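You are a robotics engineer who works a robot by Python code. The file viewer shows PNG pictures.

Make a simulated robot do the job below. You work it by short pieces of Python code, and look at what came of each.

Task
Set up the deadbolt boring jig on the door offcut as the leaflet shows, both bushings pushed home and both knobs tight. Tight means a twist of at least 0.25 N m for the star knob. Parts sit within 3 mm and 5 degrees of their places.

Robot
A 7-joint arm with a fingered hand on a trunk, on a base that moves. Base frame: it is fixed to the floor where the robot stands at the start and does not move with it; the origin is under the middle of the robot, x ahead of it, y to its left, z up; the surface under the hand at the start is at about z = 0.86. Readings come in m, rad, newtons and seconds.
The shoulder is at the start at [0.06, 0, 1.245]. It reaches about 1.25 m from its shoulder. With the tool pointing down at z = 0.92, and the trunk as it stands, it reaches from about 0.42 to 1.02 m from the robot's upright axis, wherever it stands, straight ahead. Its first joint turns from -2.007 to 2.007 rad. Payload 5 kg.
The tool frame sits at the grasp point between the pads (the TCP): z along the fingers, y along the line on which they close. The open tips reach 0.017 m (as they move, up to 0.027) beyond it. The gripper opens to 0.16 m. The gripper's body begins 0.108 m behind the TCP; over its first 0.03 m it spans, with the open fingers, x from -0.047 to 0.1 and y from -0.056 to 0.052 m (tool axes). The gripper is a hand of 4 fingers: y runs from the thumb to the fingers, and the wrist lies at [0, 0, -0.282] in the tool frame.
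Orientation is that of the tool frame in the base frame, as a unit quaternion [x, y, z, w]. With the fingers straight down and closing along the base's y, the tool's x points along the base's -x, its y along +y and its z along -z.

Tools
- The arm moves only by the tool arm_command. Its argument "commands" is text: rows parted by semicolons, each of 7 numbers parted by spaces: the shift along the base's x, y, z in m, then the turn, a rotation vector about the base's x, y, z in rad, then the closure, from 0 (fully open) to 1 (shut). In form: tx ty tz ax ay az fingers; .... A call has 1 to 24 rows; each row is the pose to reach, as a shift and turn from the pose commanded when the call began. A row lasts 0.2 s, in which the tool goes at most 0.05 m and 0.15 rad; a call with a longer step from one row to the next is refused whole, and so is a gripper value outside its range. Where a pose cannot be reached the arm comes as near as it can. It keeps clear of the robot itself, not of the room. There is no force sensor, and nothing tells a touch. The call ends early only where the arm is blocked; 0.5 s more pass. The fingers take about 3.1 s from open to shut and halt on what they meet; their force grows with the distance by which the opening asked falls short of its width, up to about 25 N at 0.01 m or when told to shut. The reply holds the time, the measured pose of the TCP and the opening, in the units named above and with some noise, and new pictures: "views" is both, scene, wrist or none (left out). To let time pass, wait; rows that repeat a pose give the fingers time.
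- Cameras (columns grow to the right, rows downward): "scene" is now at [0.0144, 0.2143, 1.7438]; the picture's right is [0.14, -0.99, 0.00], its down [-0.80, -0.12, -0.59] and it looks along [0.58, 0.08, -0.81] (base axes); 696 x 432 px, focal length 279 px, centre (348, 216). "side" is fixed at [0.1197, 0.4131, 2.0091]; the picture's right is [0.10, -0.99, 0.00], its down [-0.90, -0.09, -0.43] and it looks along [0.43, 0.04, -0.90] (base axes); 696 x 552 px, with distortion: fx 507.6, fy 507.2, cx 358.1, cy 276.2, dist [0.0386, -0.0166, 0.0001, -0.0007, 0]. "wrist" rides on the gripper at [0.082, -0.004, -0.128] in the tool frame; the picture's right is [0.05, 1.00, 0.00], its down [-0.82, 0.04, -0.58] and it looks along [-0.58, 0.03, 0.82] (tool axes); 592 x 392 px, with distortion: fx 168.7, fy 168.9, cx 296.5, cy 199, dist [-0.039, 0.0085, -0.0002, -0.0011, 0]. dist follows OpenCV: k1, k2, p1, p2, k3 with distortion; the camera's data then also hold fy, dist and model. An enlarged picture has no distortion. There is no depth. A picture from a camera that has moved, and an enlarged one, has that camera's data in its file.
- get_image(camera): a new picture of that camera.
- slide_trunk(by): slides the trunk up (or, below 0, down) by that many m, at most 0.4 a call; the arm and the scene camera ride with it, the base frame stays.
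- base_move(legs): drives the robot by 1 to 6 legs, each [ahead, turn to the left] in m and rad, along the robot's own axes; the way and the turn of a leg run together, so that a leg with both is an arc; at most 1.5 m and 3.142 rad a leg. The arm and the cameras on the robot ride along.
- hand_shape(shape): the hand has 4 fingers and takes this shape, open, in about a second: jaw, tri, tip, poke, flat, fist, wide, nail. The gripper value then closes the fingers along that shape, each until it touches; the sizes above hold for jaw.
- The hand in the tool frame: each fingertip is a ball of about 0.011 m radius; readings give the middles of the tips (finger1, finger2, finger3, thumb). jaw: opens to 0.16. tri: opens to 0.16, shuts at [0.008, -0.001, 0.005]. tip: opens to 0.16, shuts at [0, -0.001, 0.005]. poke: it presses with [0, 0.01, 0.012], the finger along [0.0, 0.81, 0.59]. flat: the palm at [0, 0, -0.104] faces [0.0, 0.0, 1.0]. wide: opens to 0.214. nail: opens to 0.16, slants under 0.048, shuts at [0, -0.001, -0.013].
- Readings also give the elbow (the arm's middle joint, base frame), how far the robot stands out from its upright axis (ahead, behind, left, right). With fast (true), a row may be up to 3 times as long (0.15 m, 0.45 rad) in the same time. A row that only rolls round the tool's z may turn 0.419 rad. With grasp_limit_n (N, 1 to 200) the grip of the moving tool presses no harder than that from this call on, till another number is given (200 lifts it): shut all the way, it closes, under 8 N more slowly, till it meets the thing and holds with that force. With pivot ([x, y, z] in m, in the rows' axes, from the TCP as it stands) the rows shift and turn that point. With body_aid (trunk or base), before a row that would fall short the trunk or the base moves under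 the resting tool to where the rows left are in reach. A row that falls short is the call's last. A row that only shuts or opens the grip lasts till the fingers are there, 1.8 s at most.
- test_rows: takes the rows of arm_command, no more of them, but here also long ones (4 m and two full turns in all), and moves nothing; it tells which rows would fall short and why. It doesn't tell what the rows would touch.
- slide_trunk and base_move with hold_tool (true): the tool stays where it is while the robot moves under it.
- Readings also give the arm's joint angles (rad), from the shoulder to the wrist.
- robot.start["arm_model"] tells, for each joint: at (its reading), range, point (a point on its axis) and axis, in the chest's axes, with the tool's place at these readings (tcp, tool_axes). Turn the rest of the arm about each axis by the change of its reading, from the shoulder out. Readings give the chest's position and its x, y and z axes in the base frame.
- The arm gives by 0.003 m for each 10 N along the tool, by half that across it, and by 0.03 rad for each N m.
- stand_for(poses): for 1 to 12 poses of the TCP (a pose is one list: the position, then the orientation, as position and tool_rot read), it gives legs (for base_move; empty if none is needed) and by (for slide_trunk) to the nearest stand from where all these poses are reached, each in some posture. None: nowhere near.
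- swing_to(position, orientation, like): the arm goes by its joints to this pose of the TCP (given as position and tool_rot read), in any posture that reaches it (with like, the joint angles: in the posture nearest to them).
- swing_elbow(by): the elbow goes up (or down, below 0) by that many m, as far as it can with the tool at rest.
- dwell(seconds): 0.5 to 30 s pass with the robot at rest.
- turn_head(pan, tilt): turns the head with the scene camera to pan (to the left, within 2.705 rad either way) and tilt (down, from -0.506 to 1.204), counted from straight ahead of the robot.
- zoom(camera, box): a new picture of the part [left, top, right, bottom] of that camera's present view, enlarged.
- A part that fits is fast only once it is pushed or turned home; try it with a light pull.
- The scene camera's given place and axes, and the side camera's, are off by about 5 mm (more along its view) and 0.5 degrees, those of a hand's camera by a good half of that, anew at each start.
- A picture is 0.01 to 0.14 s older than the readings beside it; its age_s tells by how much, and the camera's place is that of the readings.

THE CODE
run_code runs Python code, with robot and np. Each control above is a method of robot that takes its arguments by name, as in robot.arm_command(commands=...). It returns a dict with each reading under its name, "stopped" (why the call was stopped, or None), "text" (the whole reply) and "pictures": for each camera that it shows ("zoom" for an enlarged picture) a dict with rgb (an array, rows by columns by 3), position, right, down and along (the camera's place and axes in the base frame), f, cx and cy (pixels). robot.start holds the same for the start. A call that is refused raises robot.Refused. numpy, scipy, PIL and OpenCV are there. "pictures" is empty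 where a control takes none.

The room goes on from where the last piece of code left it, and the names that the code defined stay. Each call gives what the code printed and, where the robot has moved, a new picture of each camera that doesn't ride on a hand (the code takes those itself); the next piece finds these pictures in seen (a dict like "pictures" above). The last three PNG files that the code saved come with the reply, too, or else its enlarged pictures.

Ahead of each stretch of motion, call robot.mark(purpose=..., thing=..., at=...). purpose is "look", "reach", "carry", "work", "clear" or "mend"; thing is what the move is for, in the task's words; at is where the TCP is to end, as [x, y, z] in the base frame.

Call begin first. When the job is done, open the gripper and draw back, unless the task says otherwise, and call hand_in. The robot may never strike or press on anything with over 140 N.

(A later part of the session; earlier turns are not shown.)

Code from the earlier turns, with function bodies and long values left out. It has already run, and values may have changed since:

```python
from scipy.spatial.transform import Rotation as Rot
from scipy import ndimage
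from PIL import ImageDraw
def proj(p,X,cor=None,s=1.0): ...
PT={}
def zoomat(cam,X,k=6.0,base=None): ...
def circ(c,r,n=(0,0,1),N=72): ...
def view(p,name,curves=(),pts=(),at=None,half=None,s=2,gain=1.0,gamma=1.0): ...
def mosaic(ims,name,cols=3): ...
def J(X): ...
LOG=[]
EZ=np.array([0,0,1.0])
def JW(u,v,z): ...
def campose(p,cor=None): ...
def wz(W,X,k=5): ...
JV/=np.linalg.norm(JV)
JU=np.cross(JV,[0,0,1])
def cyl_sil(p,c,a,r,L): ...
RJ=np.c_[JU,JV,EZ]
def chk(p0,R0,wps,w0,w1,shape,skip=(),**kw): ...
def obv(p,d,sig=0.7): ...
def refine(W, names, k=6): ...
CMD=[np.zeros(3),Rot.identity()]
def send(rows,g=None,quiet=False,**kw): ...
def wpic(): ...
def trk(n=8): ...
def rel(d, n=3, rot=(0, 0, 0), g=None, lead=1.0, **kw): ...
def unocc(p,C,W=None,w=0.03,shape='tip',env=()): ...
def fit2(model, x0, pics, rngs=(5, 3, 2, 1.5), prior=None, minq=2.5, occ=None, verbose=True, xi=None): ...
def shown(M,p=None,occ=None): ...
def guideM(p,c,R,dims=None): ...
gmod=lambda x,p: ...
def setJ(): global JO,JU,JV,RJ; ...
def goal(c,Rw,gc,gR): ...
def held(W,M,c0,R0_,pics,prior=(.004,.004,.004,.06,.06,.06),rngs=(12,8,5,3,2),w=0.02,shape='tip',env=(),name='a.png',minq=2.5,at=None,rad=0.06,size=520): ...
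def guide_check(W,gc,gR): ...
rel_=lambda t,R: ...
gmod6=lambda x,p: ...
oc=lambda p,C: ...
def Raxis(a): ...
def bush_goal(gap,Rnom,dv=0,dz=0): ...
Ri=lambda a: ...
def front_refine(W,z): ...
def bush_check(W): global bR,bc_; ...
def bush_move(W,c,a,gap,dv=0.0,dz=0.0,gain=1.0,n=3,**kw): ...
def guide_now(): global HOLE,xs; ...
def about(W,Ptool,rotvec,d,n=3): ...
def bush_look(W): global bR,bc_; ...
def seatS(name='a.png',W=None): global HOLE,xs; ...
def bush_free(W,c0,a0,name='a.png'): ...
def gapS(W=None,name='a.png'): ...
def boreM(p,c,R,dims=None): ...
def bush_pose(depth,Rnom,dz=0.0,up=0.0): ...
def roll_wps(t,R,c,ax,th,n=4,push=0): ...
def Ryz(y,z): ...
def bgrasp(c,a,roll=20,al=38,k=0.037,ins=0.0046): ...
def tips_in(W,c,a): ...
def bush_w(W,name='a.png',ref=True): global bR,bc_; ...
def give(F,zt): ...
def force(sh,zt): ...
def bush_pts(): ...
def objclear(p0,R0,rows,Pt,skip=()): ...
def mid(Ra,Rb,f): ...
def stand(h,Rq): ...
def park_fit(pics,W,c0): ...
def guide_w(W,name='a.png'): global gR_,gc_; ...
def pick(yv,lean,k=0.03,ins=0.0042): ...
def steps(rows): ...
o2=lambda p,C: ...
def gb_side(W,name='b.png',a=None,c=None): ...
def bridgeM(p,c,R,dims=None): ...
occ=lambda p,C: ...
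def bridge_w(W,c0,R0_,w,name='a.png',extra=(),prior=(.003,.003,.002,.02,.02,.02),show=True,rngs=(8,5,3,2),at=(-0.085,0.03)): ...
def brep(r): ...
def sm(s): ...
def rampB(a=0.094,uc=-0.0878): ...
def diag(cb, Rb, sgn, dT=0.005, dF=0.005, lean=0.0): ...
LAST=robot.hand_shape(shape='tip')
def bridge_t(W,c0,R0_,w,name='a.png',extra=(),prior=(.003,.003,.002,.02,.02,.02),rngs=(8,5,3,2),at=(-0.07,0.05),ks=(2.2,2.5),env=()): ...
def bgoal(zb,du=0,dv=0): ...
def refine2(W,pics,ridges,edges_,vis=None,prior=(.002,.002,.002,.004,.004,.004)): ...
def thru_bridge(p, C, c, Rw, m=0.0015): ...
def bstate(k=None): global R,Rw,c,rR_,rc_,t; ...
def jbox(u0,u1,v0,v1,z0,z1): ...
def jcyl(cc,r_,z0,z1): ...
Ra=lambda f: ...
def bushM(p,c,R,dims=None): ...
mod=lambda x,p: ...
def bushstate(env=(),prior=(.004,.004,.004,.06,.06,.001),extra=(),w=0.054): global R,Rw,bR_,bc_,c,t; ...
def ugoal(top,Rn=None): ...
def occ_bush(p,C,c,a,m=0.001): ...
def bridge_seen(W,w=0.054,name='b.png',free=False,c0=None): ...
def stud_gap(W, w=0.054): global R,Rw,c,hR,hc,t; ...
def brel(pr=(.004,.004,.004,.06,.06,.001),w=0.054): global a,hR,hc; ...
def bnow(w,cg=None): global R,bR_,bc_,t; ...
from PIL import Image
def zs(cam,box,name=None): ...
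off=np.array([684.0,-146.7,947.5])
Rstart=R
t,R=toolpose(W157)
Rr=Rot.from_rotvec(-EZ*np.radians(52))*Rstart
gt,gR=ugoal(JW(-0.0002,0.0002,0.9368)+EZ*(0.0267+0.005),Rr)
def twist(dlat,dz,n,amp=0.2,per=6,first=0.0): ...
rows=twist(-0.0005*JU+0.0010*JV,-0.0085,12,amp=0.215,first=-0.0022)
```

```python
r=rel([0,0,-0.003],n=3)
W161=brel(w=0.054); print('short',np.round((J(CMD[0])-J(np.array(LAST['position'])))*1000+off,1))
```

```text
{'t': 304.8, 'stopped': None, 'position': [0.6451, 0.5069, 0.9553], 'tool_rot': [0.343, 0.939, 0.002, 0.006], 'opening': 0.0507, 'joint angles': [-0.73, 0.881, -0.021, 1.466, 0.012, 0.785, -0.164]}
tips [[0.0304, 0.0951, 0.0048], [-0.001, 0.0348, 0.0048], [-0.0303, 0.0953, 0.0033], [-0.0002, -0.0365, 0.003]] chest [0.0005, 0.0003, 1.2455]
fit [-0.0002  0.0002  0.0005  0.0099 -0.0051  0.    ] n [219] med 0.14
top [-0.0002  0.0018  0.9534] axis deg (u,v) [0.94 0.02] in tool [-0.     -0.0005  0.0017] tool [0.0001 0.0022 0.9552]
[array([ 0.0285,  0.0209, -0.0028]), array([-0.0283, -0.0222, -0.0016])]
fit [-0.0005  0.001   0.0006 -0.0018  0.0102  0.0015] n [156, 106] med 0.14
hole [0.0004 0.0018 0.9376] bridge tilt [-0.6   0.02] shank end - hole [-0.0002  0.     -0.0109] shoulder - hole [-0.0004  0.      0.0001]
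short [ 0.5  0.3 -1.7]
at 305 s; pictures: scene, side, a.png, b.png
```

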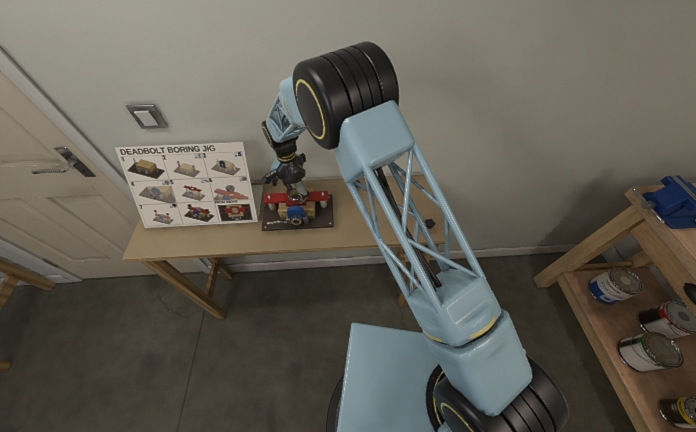

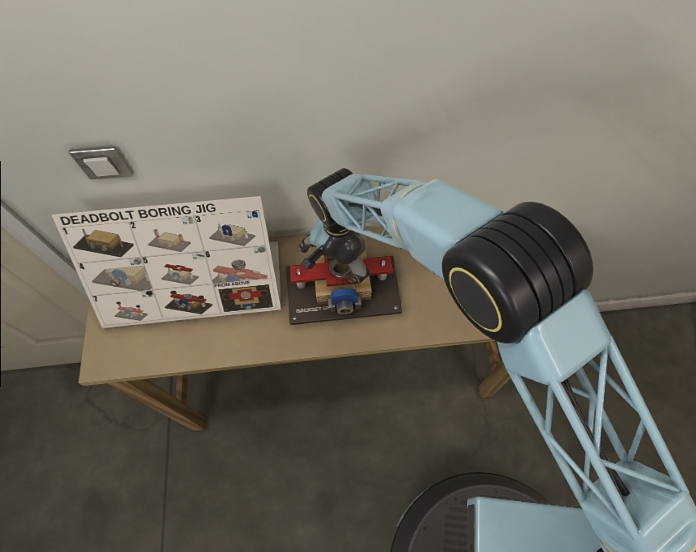

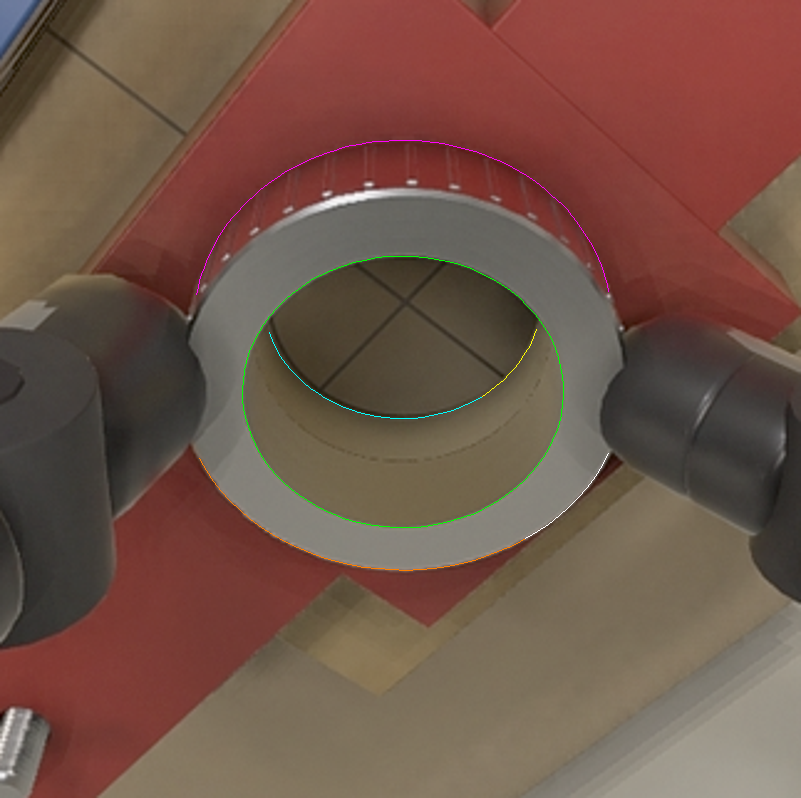

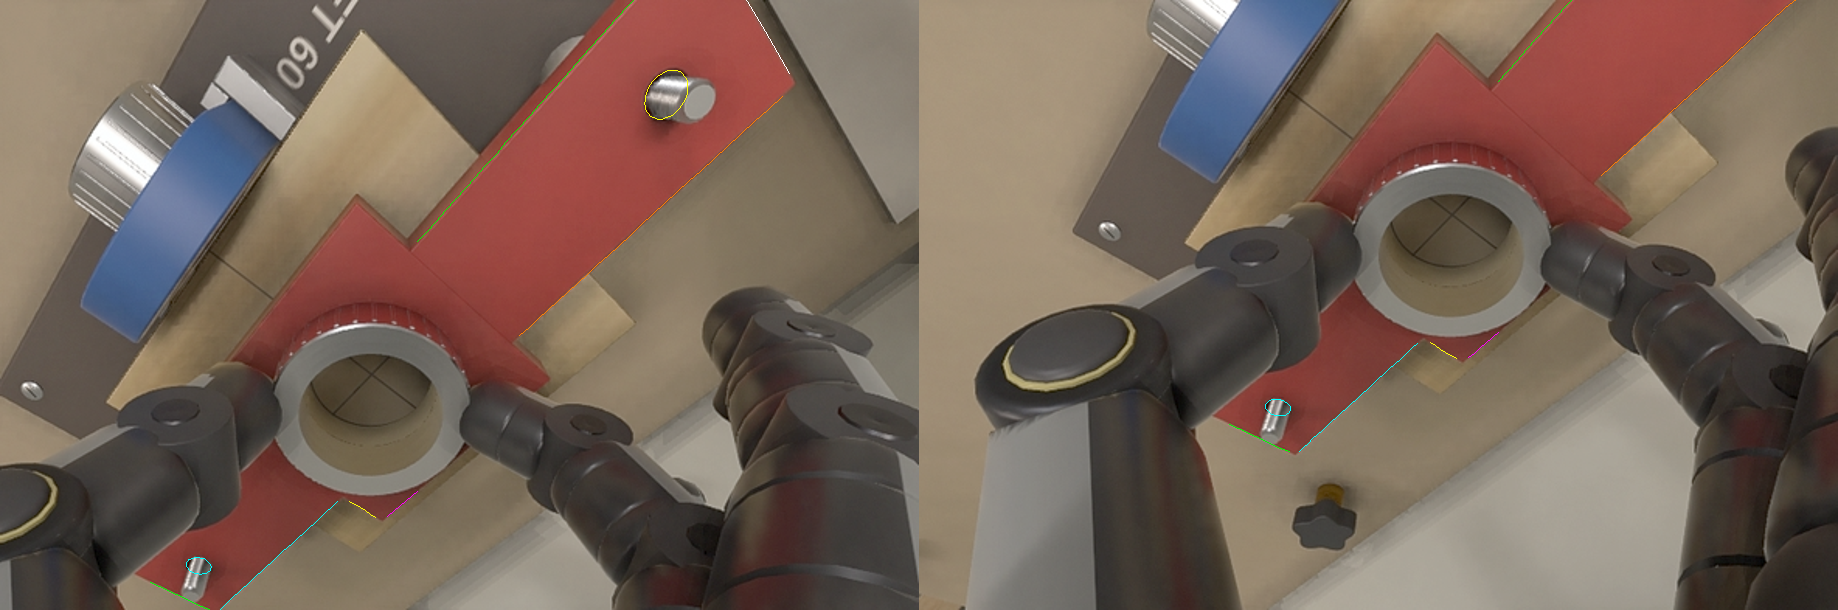

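```python
robot.mark(purpose='work',thing='large bushing',at=[float(x) for x in JW(0,0,0.954)])
rows=[np.r_[0,0,-z_,0,0,0] for z_ in (0.002,0.005,0.007,0.007,0.007)]
r=send(rows)
W162=brel(w=0.054); print('short',np.round((J(CMD[0])-J(np.array(LAST['position'])))*1000+off,1))
```

```text
{'t': 305.9, 'stopped': None, 'position': [0.6452, 0.5068, 0.9548], 'tool_rot': [0.342, 0.94, 0.0, 0.004], 'opening': 0.0511, 'joint angles': [-0.728, 0.888, -0.019, 1.456, 0.014, 0.796, -0.164]}
tips [[0.0304, 0.0951, 0.0048], [-0.001, 0.0348, 0.0048], [-0.0303, 0.0953, 0.0033], [-0.0002, -0.0365, 0.003]] chest [-0.0019, 0.0, 1.2444]
fit [0.0001 0.0001 0.0002 0.0019 0.006  0.    ] n [209] med 0.12
top [-0.0004  0.001   0.9517] axis deg (u,v) [0.23 0.15] in tool [-0.0001 -0.0004  0.0015] tool [-0.0002  0.0012  0.9532]
[array([ 0.0284,  0.0208, -0.0032]), array([-0.0285, -0.0222, -0.0016])]
fit [-0.0007  0.0001 -0.0008  0.0006  0.0123  0.0004] n [151, 106] med 0.17
hole [0.     0.001  0.9362] bridge tilt [-0.68  0.18] shank end - hole [-0.0003  0.0001 -0.0112] shoulder - hole [-0.0004  0.     -0.0002]
short [ 0.5  0.4 -8.2]
at 306 s; pictures: scene, side, a.png, b.png
```

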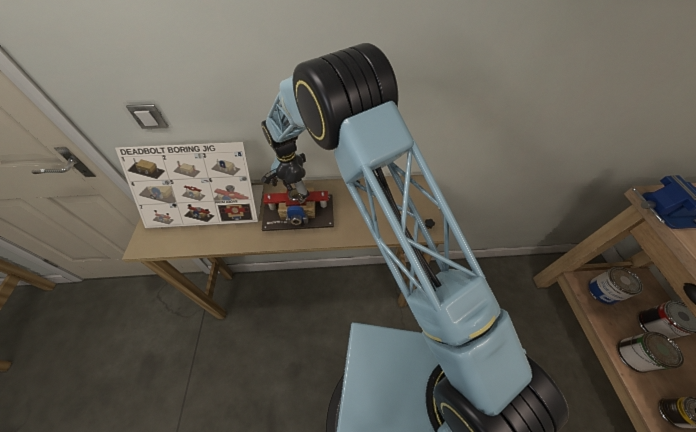

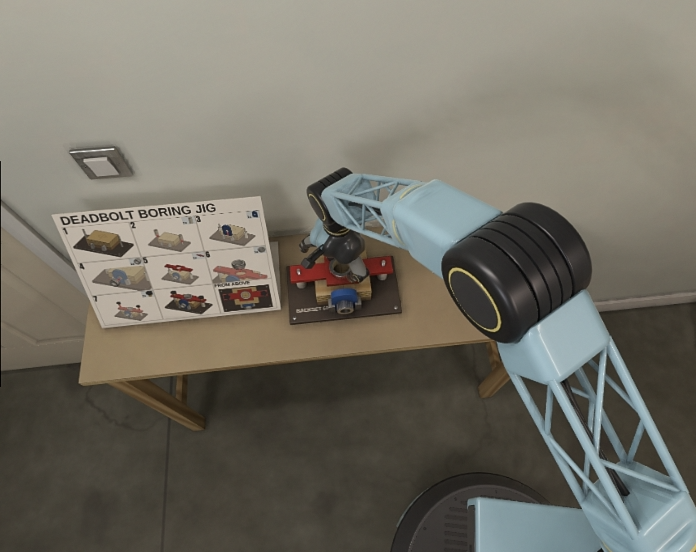

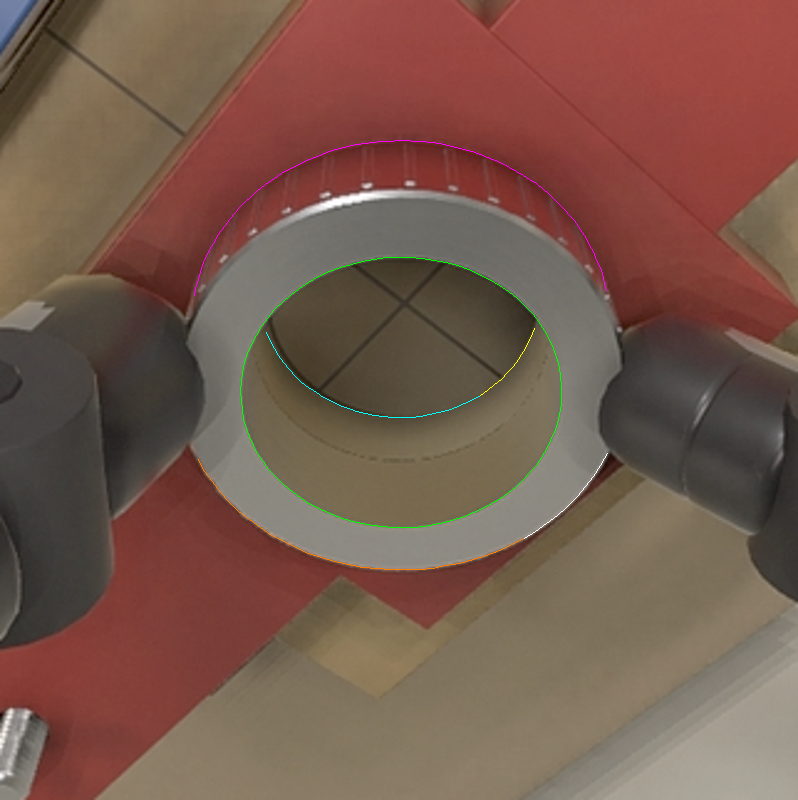

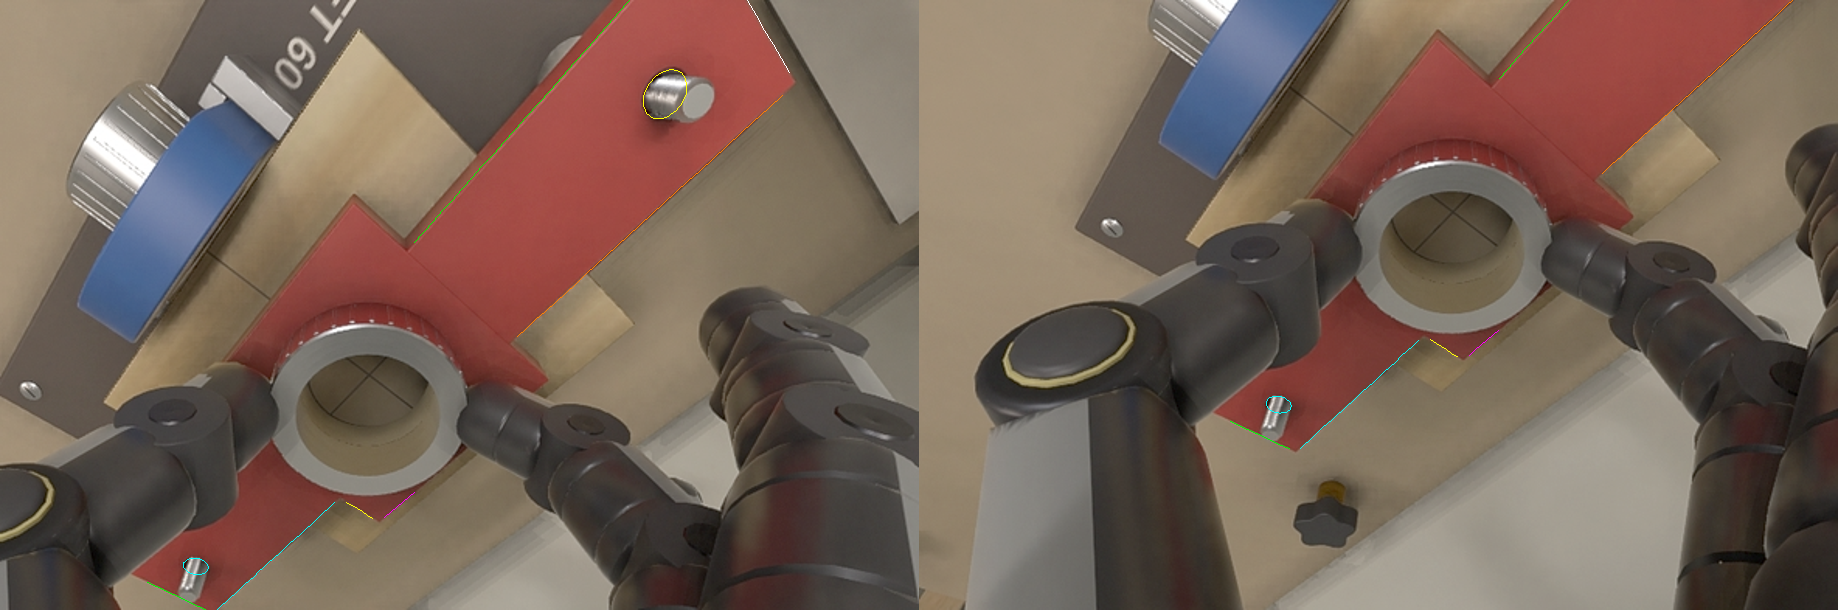

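```python
zs0=zoomat('side',JW(0,0,0.935),6)
r=rel([0,0,0.0125],n=5)
W163=brel(w=0.054); print('short',np.round((J(CMD[0])-J(np.array(LAST['position'])))*1000+off,1))
zs1=zoomat('side',JW(0,0,0.935),6)
mosaic([view(zs0,None,s=1.3,gamma=0.7),view(zs1,None,s=1.3,gamma=0.7)],'c.png',2)
```

```text
{'t': 307.4, 'stopped': None, 'position': [0.6468, 0.5063, 0.9593], 'tool_rot': [0.343, 0.939, 0.002, 0.005], 'opening': 0.0509, 'joint angles': [-0.728, 0.876, -0.019, 1.464, 0.012, 0.791, -0.164]}
tips [[0.0304, 0.0951, 0.0048], [-0.001, 0.0348, 0.0048], [-0.0303, 0.0953, 0.0033], [-0.0002, -0.0365, 0.003]] chest [0.0012, 0.0007, 1.2455]
fit [ 0.0001 -0.0001 -0.0004 -0.0081  0.0049 -0.    ] n [240] med 0.2
top [-0.0002 -0.0006  0.9585] axis deg (u,v) [ 0.21 -0.2 ] in tool [-0.0002 -0.0004  0.0019] tool [-0.     -0.0002  0.9604]
[array([ 0.0283,  0.0209, -0.0026]), array([-0.0285, -0.0221, -0.0013])]
fit [-0.0009 -0.0011  0.0012 -0.0019  0.0109  0.0005] n [143, 93] med 0.17
hole [-0.0004 -0.0002  0.9382] bridge tilt [-0.64  0.03] shank end - hole [ 0.0003 -0.0005 -0.0065] shoulder - hole [ 0.0003 -0.0004  0.0045]
short [-1.   1.2 -0.2]
at 307 s; pictures: scene, side, a.png, b.png, c.png
```

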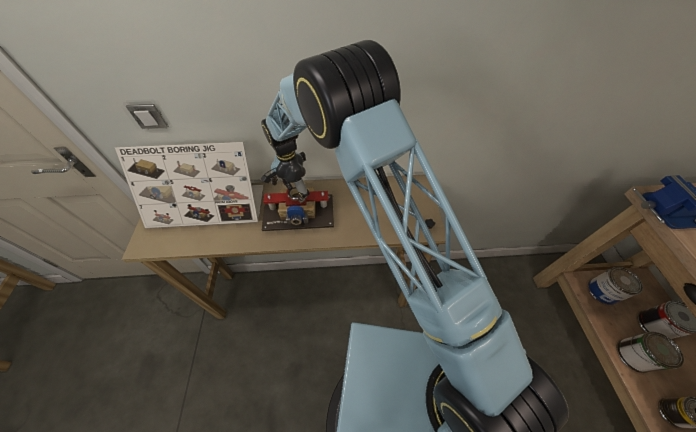

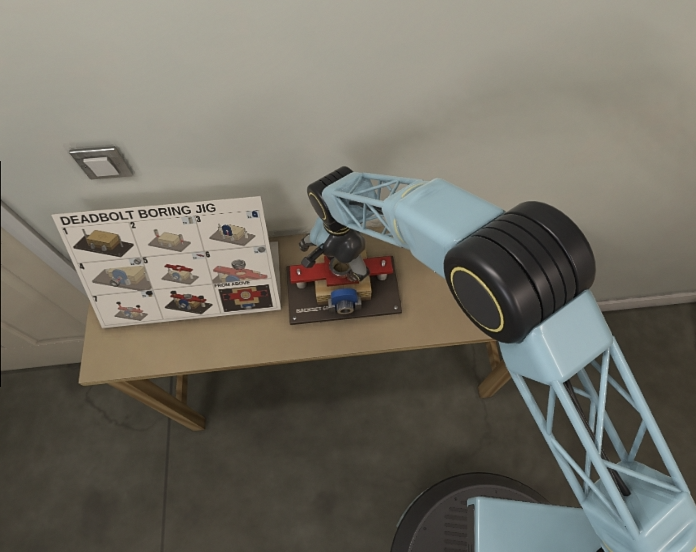

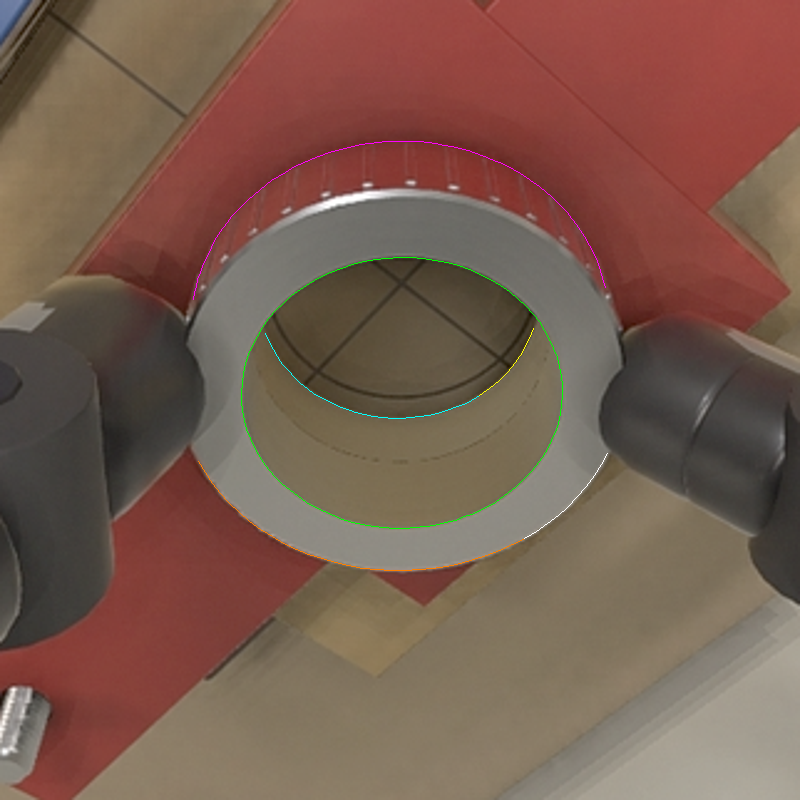

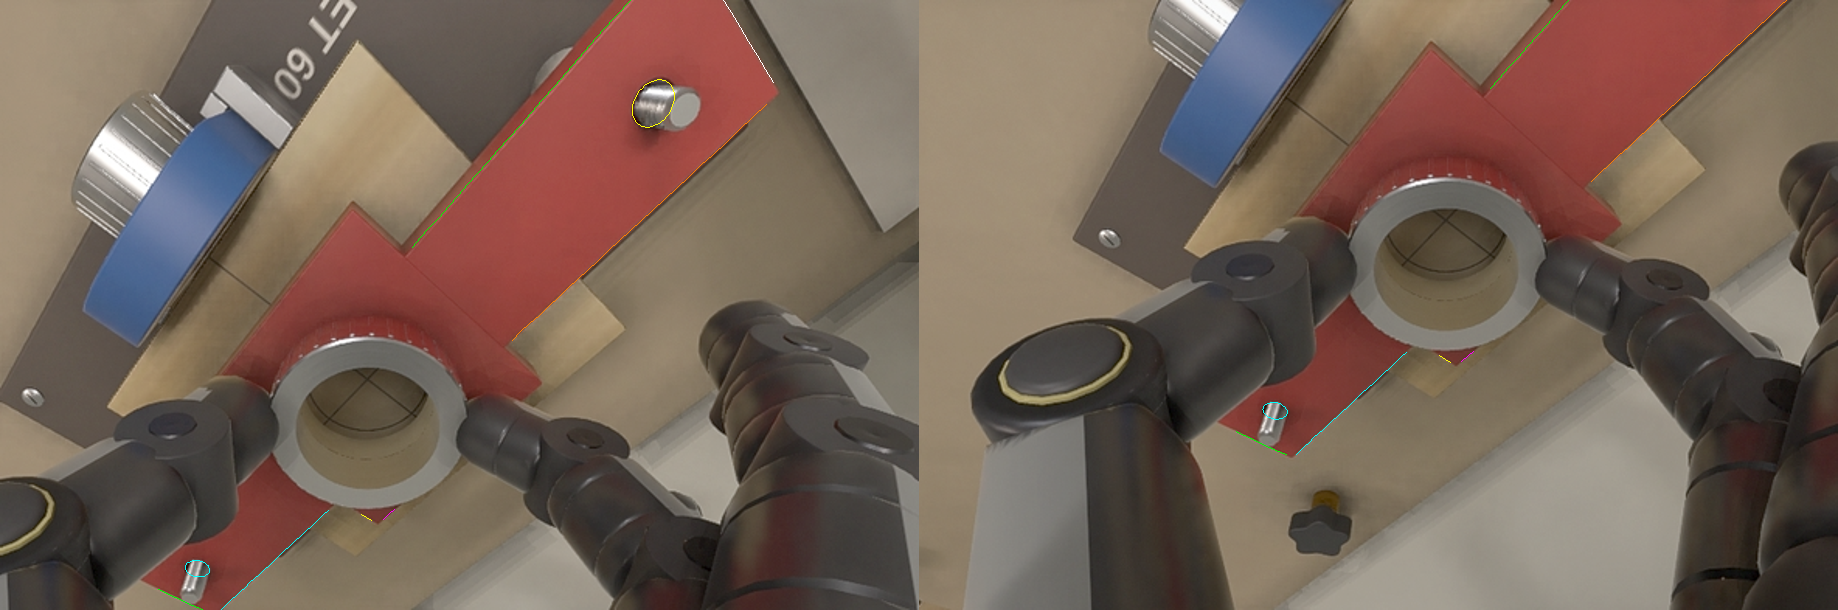

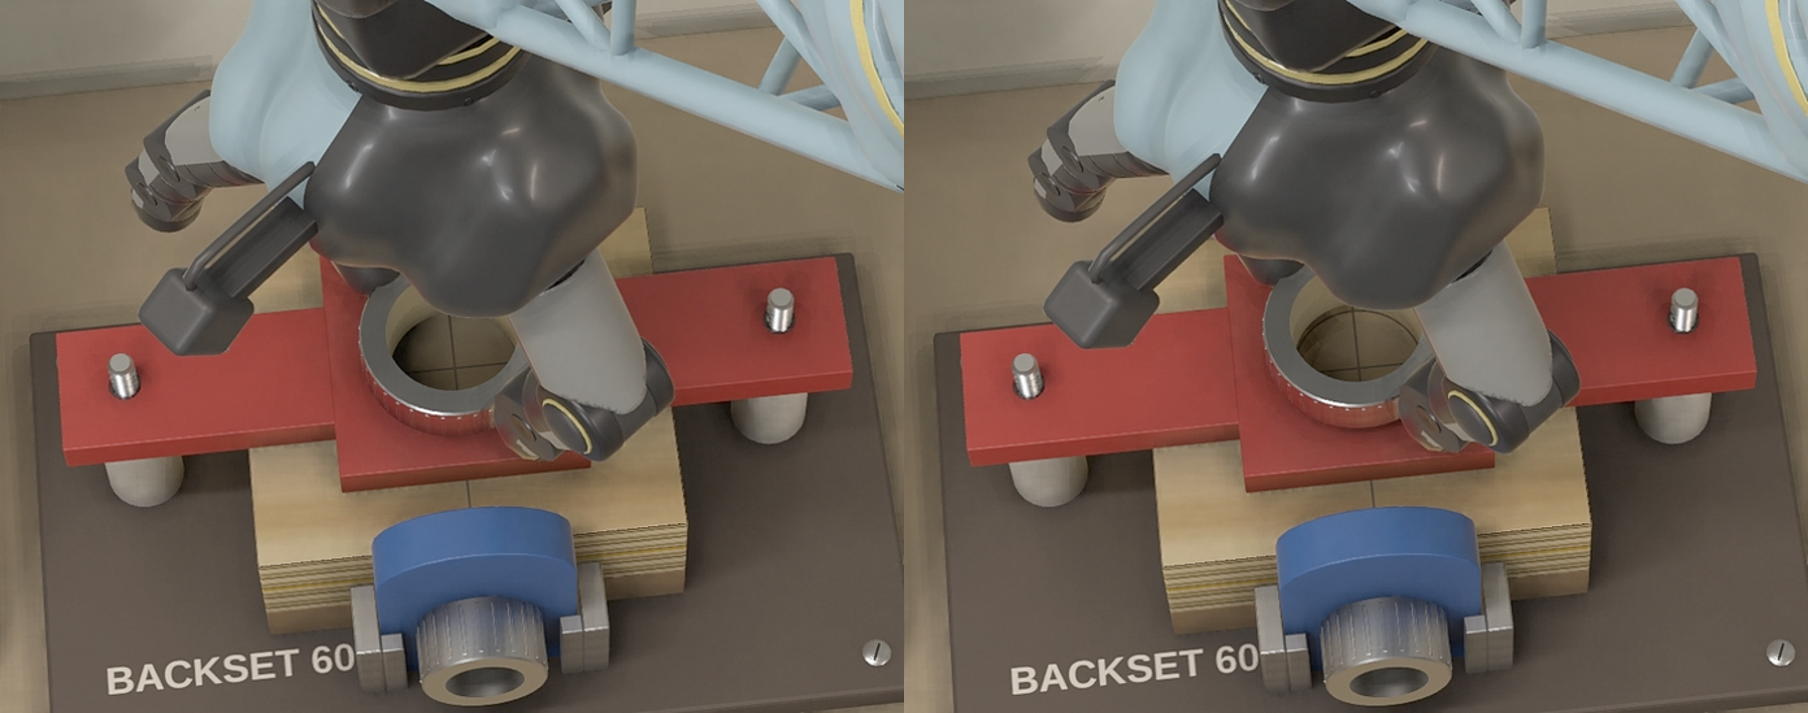

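```python
ims=[]
for k in range(0,30):
    Wk=globals()['W%d'%k]; im=Image.fromarray(Wk['rgb']).crop((146,70,446,290)); d=ImageDraw.Draw(im); d.text((2,2),str(k),fill=(255,255,0)); ims.append(im)
mosaic(ims,'m.png',6)
for i,r_ in enumerate(LOG[:24]):
    Rq=Rot.from_quat(r_['tool_rot']); print(i,r_['t'],np.round(J(np.array(r_['position']))*1000),'z',np.round(Rq.apply([0,0,1])@RJ,2),'y',np.round(Rq.apply([0,1,0])@RJ,2),r_['opening'])
print(J(PT['sp1_old']),J(PT['sp1']),J(PT['sp2']))
```

```text
0 3.6 [  11. -314.  975.] z [ 0. -0. -1.] y [-0.3   0.95 -0.  ] 0.052
1 5.3 [   8. -307.  924.] z [-0.03  0.01 -1.  ] y [-0.3   0.95  0.02] 0.0427
2 6.7 [  10. -310.  940.] z [ 0.  0. -1.] y [-0.3   0.95  0.  ] 0.0419
3 10.7 [ -47. -320.  918.] z [ 0.02  0.48 -0.88] y [-1.    0.05  0.  ] 0.0457
4 16.2 [ -44. -314.  911.] z [-0.02 -0.38 -0.93] y [ 1.   -0.05 -0.  ] 0.0456
5 17.8 [ -46. -301.  880.] z [-0.02 -0.37 -0.93] y [ 1.   -0.05  0.  ] 0.0407
6 19.1 [ -45. -301.  880.] z [-0.02 -0.37 -0.93] y [ 1.   -0.05 -0.  ] 0.0257
7 20.5 [ -46. -307.  915.] z [-0.01 -0.37 -0.93] y [ 1.   -0.05  0.01] 0.0231
8 24.4 [   5. -106. 1002.] z [-0.15  0.91 -0.39] y [ 0.99  0.15 -0.02] 0.0208
9 25.6 [   2. -107.  987.] z [-0.16  0.92 -0.37] y [ 0.99  0.16 -0.03] 0.0208
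10 26.9 [   6. -110.  972.] z [-0.16  0.92 -0.37] y [ 0.99  0.16 -0.03] 0.0208
11 28.9 [   5. -108.  907.] z [-0.14  0.8  -0.58] y [ 0.99  0.15 -0.03] 0.0188
12 30.5 [   3. -105.  907.] z [-0.14  0.81 -0.58] y [ 0.99  0.15 -0.03] 0.047
13 34.0 [ -56. -501.  948.] z [-0.19  0.16 -0.97] y [ 0.65  0.76 -0.  ] 0.0463
14 35.6 [ -57. -508.  908.] z [-0.19  0.16 -0.97] y [ 0.65  0.76 -0.  ] 0.0399
15 37.8 [ -54. -504.  908.] z [-0.19  0.15 -0.97] y [ 0.65  0.76 -0.  ] 0.0185
16 43.0 [  -1.   99. 1017.] z [ 0.04  0.25 -0.97] y [ 1.   -0.01  0.04] 0.0184
17 43.9 [  -2.  101. 1000.] z [ 0.04  0.25 -0.97] y [ 1.   -0.01  0.04] 0.0184
18 45.2 [  1. 101. 986.] z [ 0.04  0.25 -0.97] y [ 1.   -0.01  0.04] 0.0184
19 46.8 [  1. 102. 922.] z [ 0.04  0.25 -0.97] y [ 1.   -0.01  0.04] 0.0184
20 48.5 [  1. 103. 922.] z [ 0.04  0.25 -0.97] y [ 1.   -0.01  0.04] 0.0431
21 52.0 [-105. -221.  971.] z [ 0.  0. -1.] y [0.59 0.81 0.  ] 0.0386
22 53.4 [-104. -222.  941.] z [ 0.  0. -1.] y [0.59 0.81 0.  ] 0.0332
23 55.3 [-105. -221.  938.] z [ 0.  0. -1.] y [0.59 0.81 0.  ] 0.0116
[ 0.0087 -0.3126  0.913 ] [-0.0406 -0.3061  0.9134] [-0.0567 -0.507   0.913 ]
at 307 s; pictures: m.png
```

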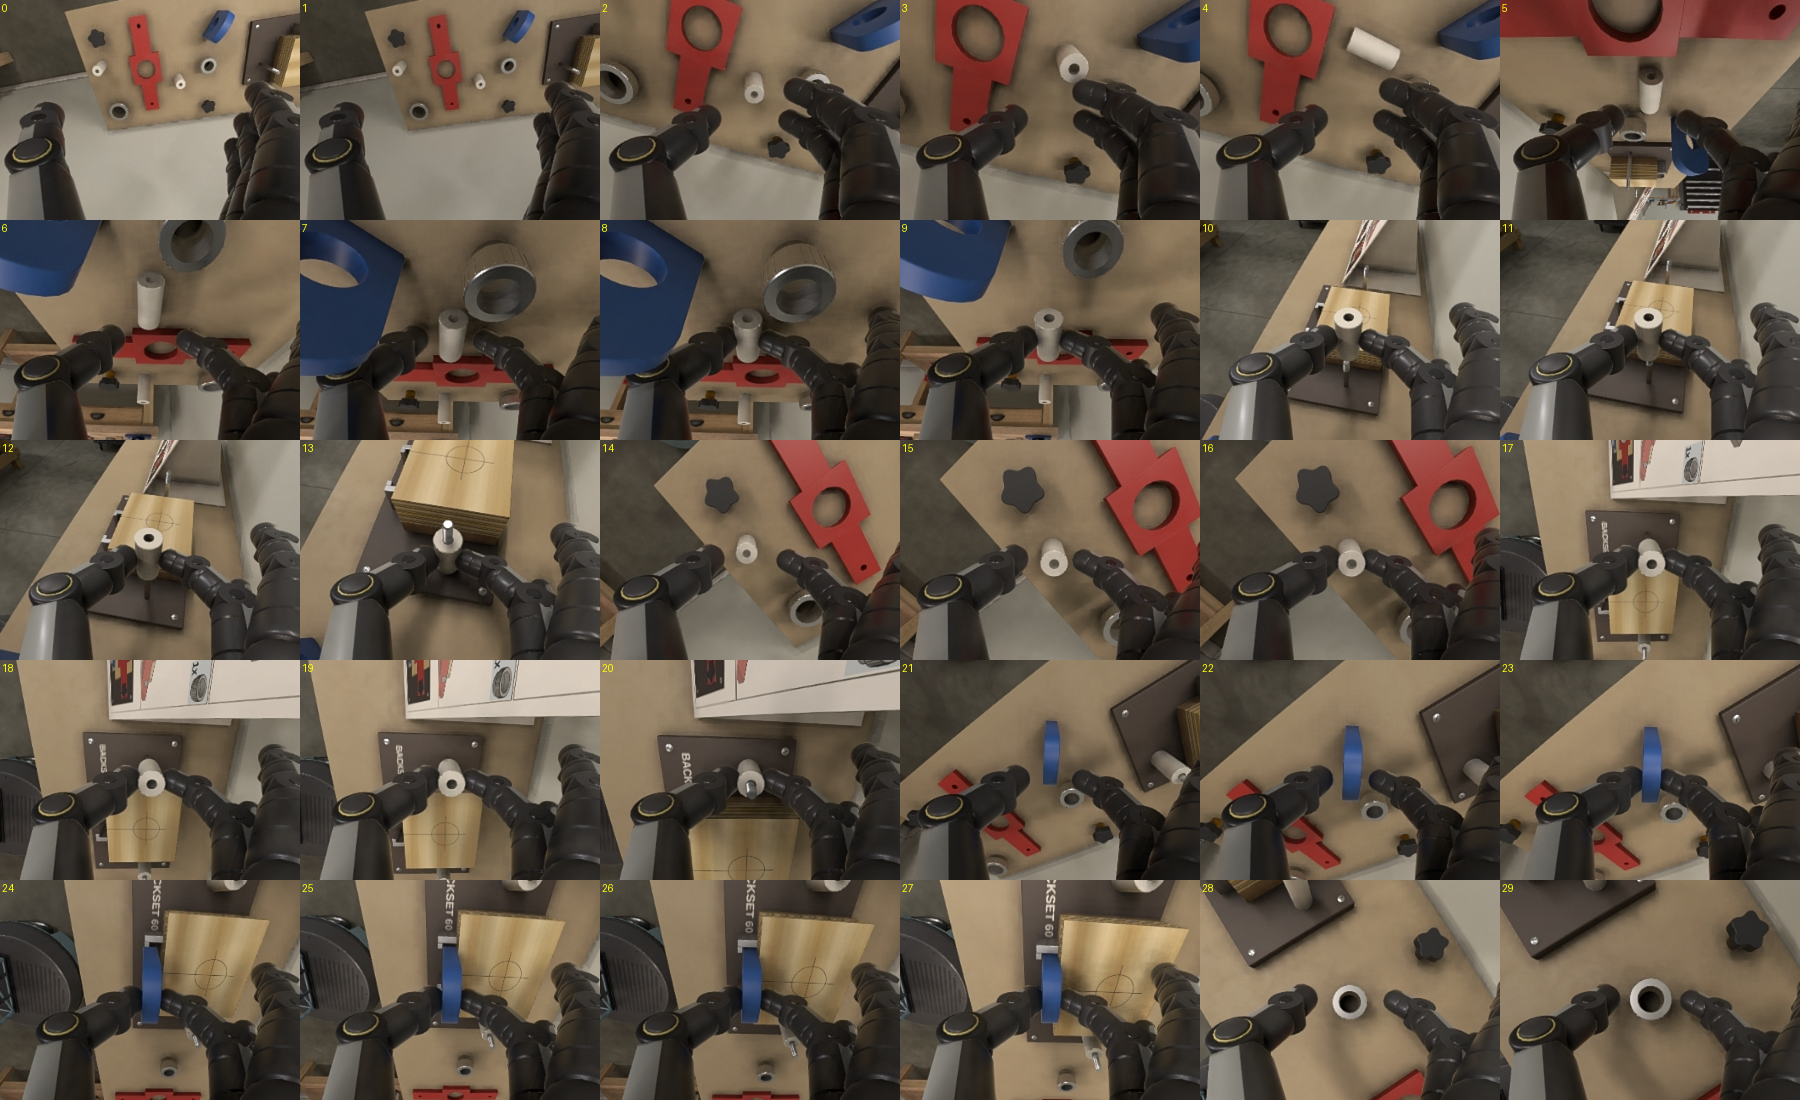

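```python
Xs=JW(-0.087,0,0.9071)
zs_=zoomat('side',Xs+EZ*0.01,6); zw_=wz(W163,Xs+EZ*0.015,6); zc_=zoomat('scene',Xs,6)
def ribs(p,uu,v0=0.0005,z0=0.9071,n=30,ph=0):
    return [JW(uu,v0+0.0195*np.sin(a),z0+0.0195*np.cos(a)) for a in np.radians(np.arange(-6,7)*360/n+ph)]
mosaic([view(zs_,None,[circ(JW(-0.096,0.0005,0.9071),0.0119,JU)],[JW(-0.0945,0.0005,0.9266)],at=Xs+EZ*0.01,half=75,s=6,gamma=0.8),view(zw_,None,[],[JW(-0.0945,0.0005,0.9266)],at=Xs+EZ*0.015,half=150,s=3),view(zc_,None,[circ(JW(-0.096,0.0005,0.9071),0.0119,JU)],[JW(-0.0945,0.0005,0.9266)],at=Xs,half=50,s=9,gamma=0.8)],'a.png',2)
```

```text
at 307 s; pictures: a.png
```

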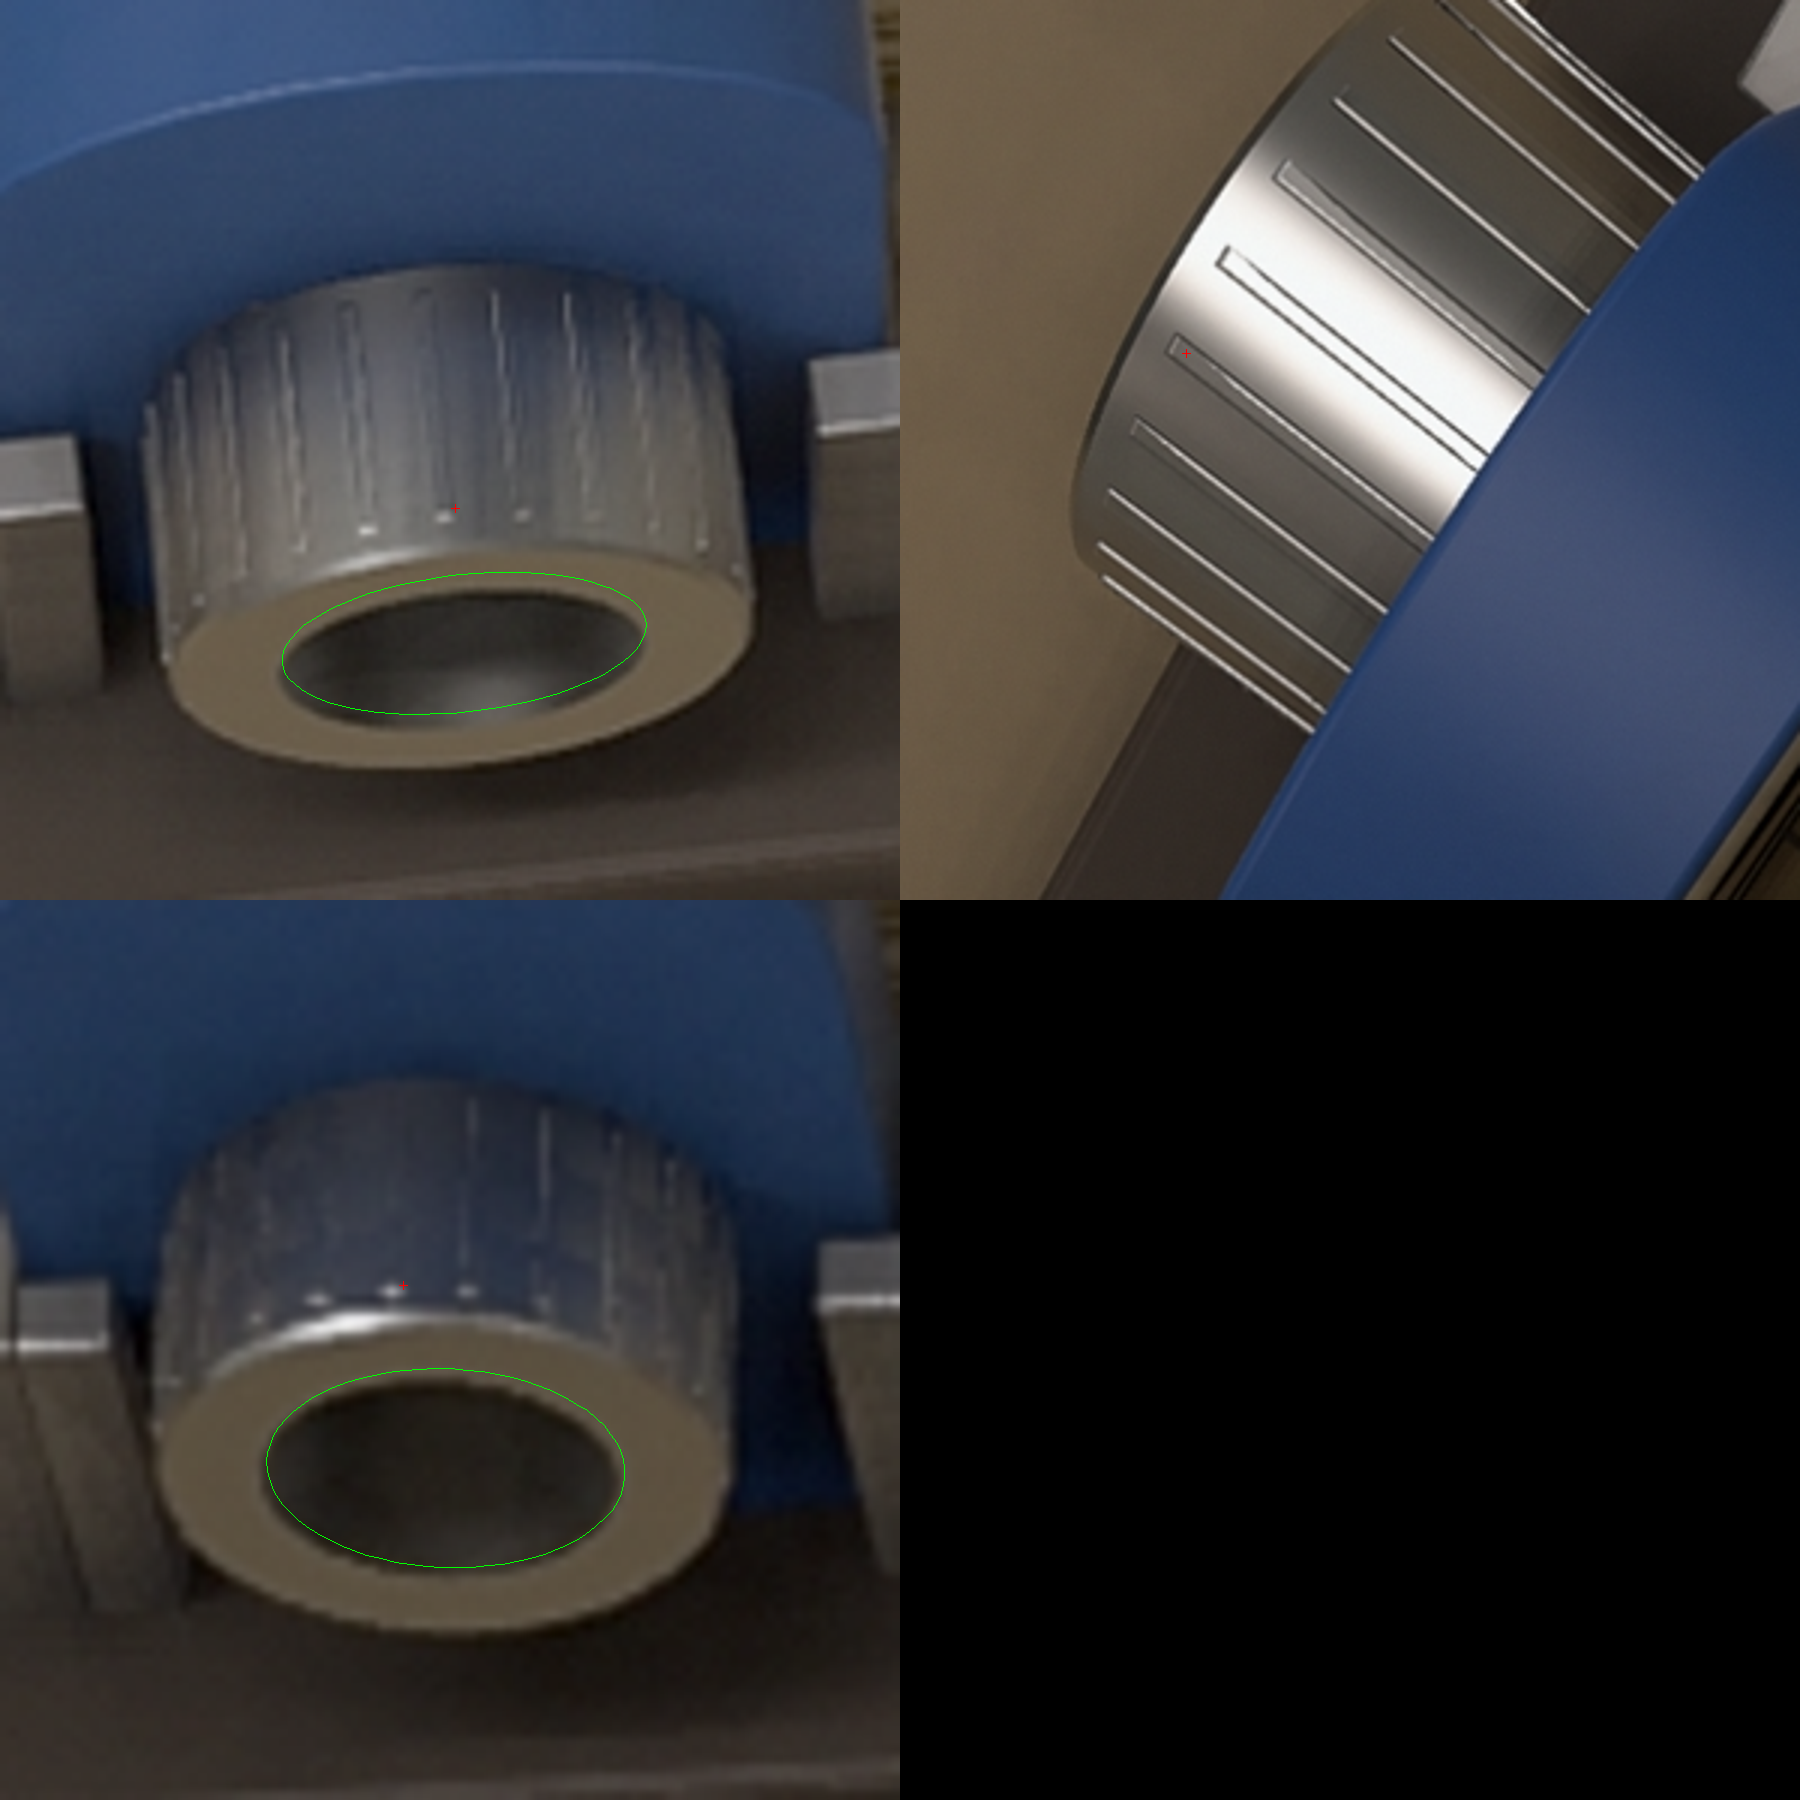

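```python
def unroll(p,v0,z0,us,angs,r=0.0196):
    A,U=np.meshgrid(np.radians(angs),us); P=np.array([JW(u_,v0+r*np.sin(a),z0+r*np.cos(a)) for u_,a in zip(U.ravel(),A.ravel())])
    uv=proj(p,P); g=p['rgb'].astype(float).mean(2); return ndimage.map_coordinates(g,[uv[:,1],uv[:,0]],order=1).reshape(A.shape)
# fit the head's silhouette and front edge in the wrist zoom
def headM(x,p):
    c0=JW(x[0],x[1],0.9071); a=JU*np.cos(x[2])+JV*np.sin(x[2]); o,_=campose(p)
    C=circ(c0+a*0.0006,0.0193,a,120); m=(C[:,2]>0.915)
    S=cyl_sil(p,c0+a*0.002,c0+a*0.012,0.0195) if False else []
    return [(C,m)]
angs=np.arange(-80,80,0.2); us=np.arange(-0.099,-0.080,0.0001)
ims=[]
for p_ in (zw_,zs_,zc_):
    U=unroll(p_,0.0005,0.9071,us,angs); im=Image.fromarray(np.clip(U,0,255).astype(np.uint8)).convert('RGB').resize((1600,380)); d=ImageDraw.Draw(im)
    for a_ in range(-75,76,15): d.line([(a_+80)*10,0,(a_+80)*10,40],fill=(255,0,0))
    ims.append(im)
mosaic(ims,'a.png',1)
```

```text
at 307 s; pictures: a.png
```

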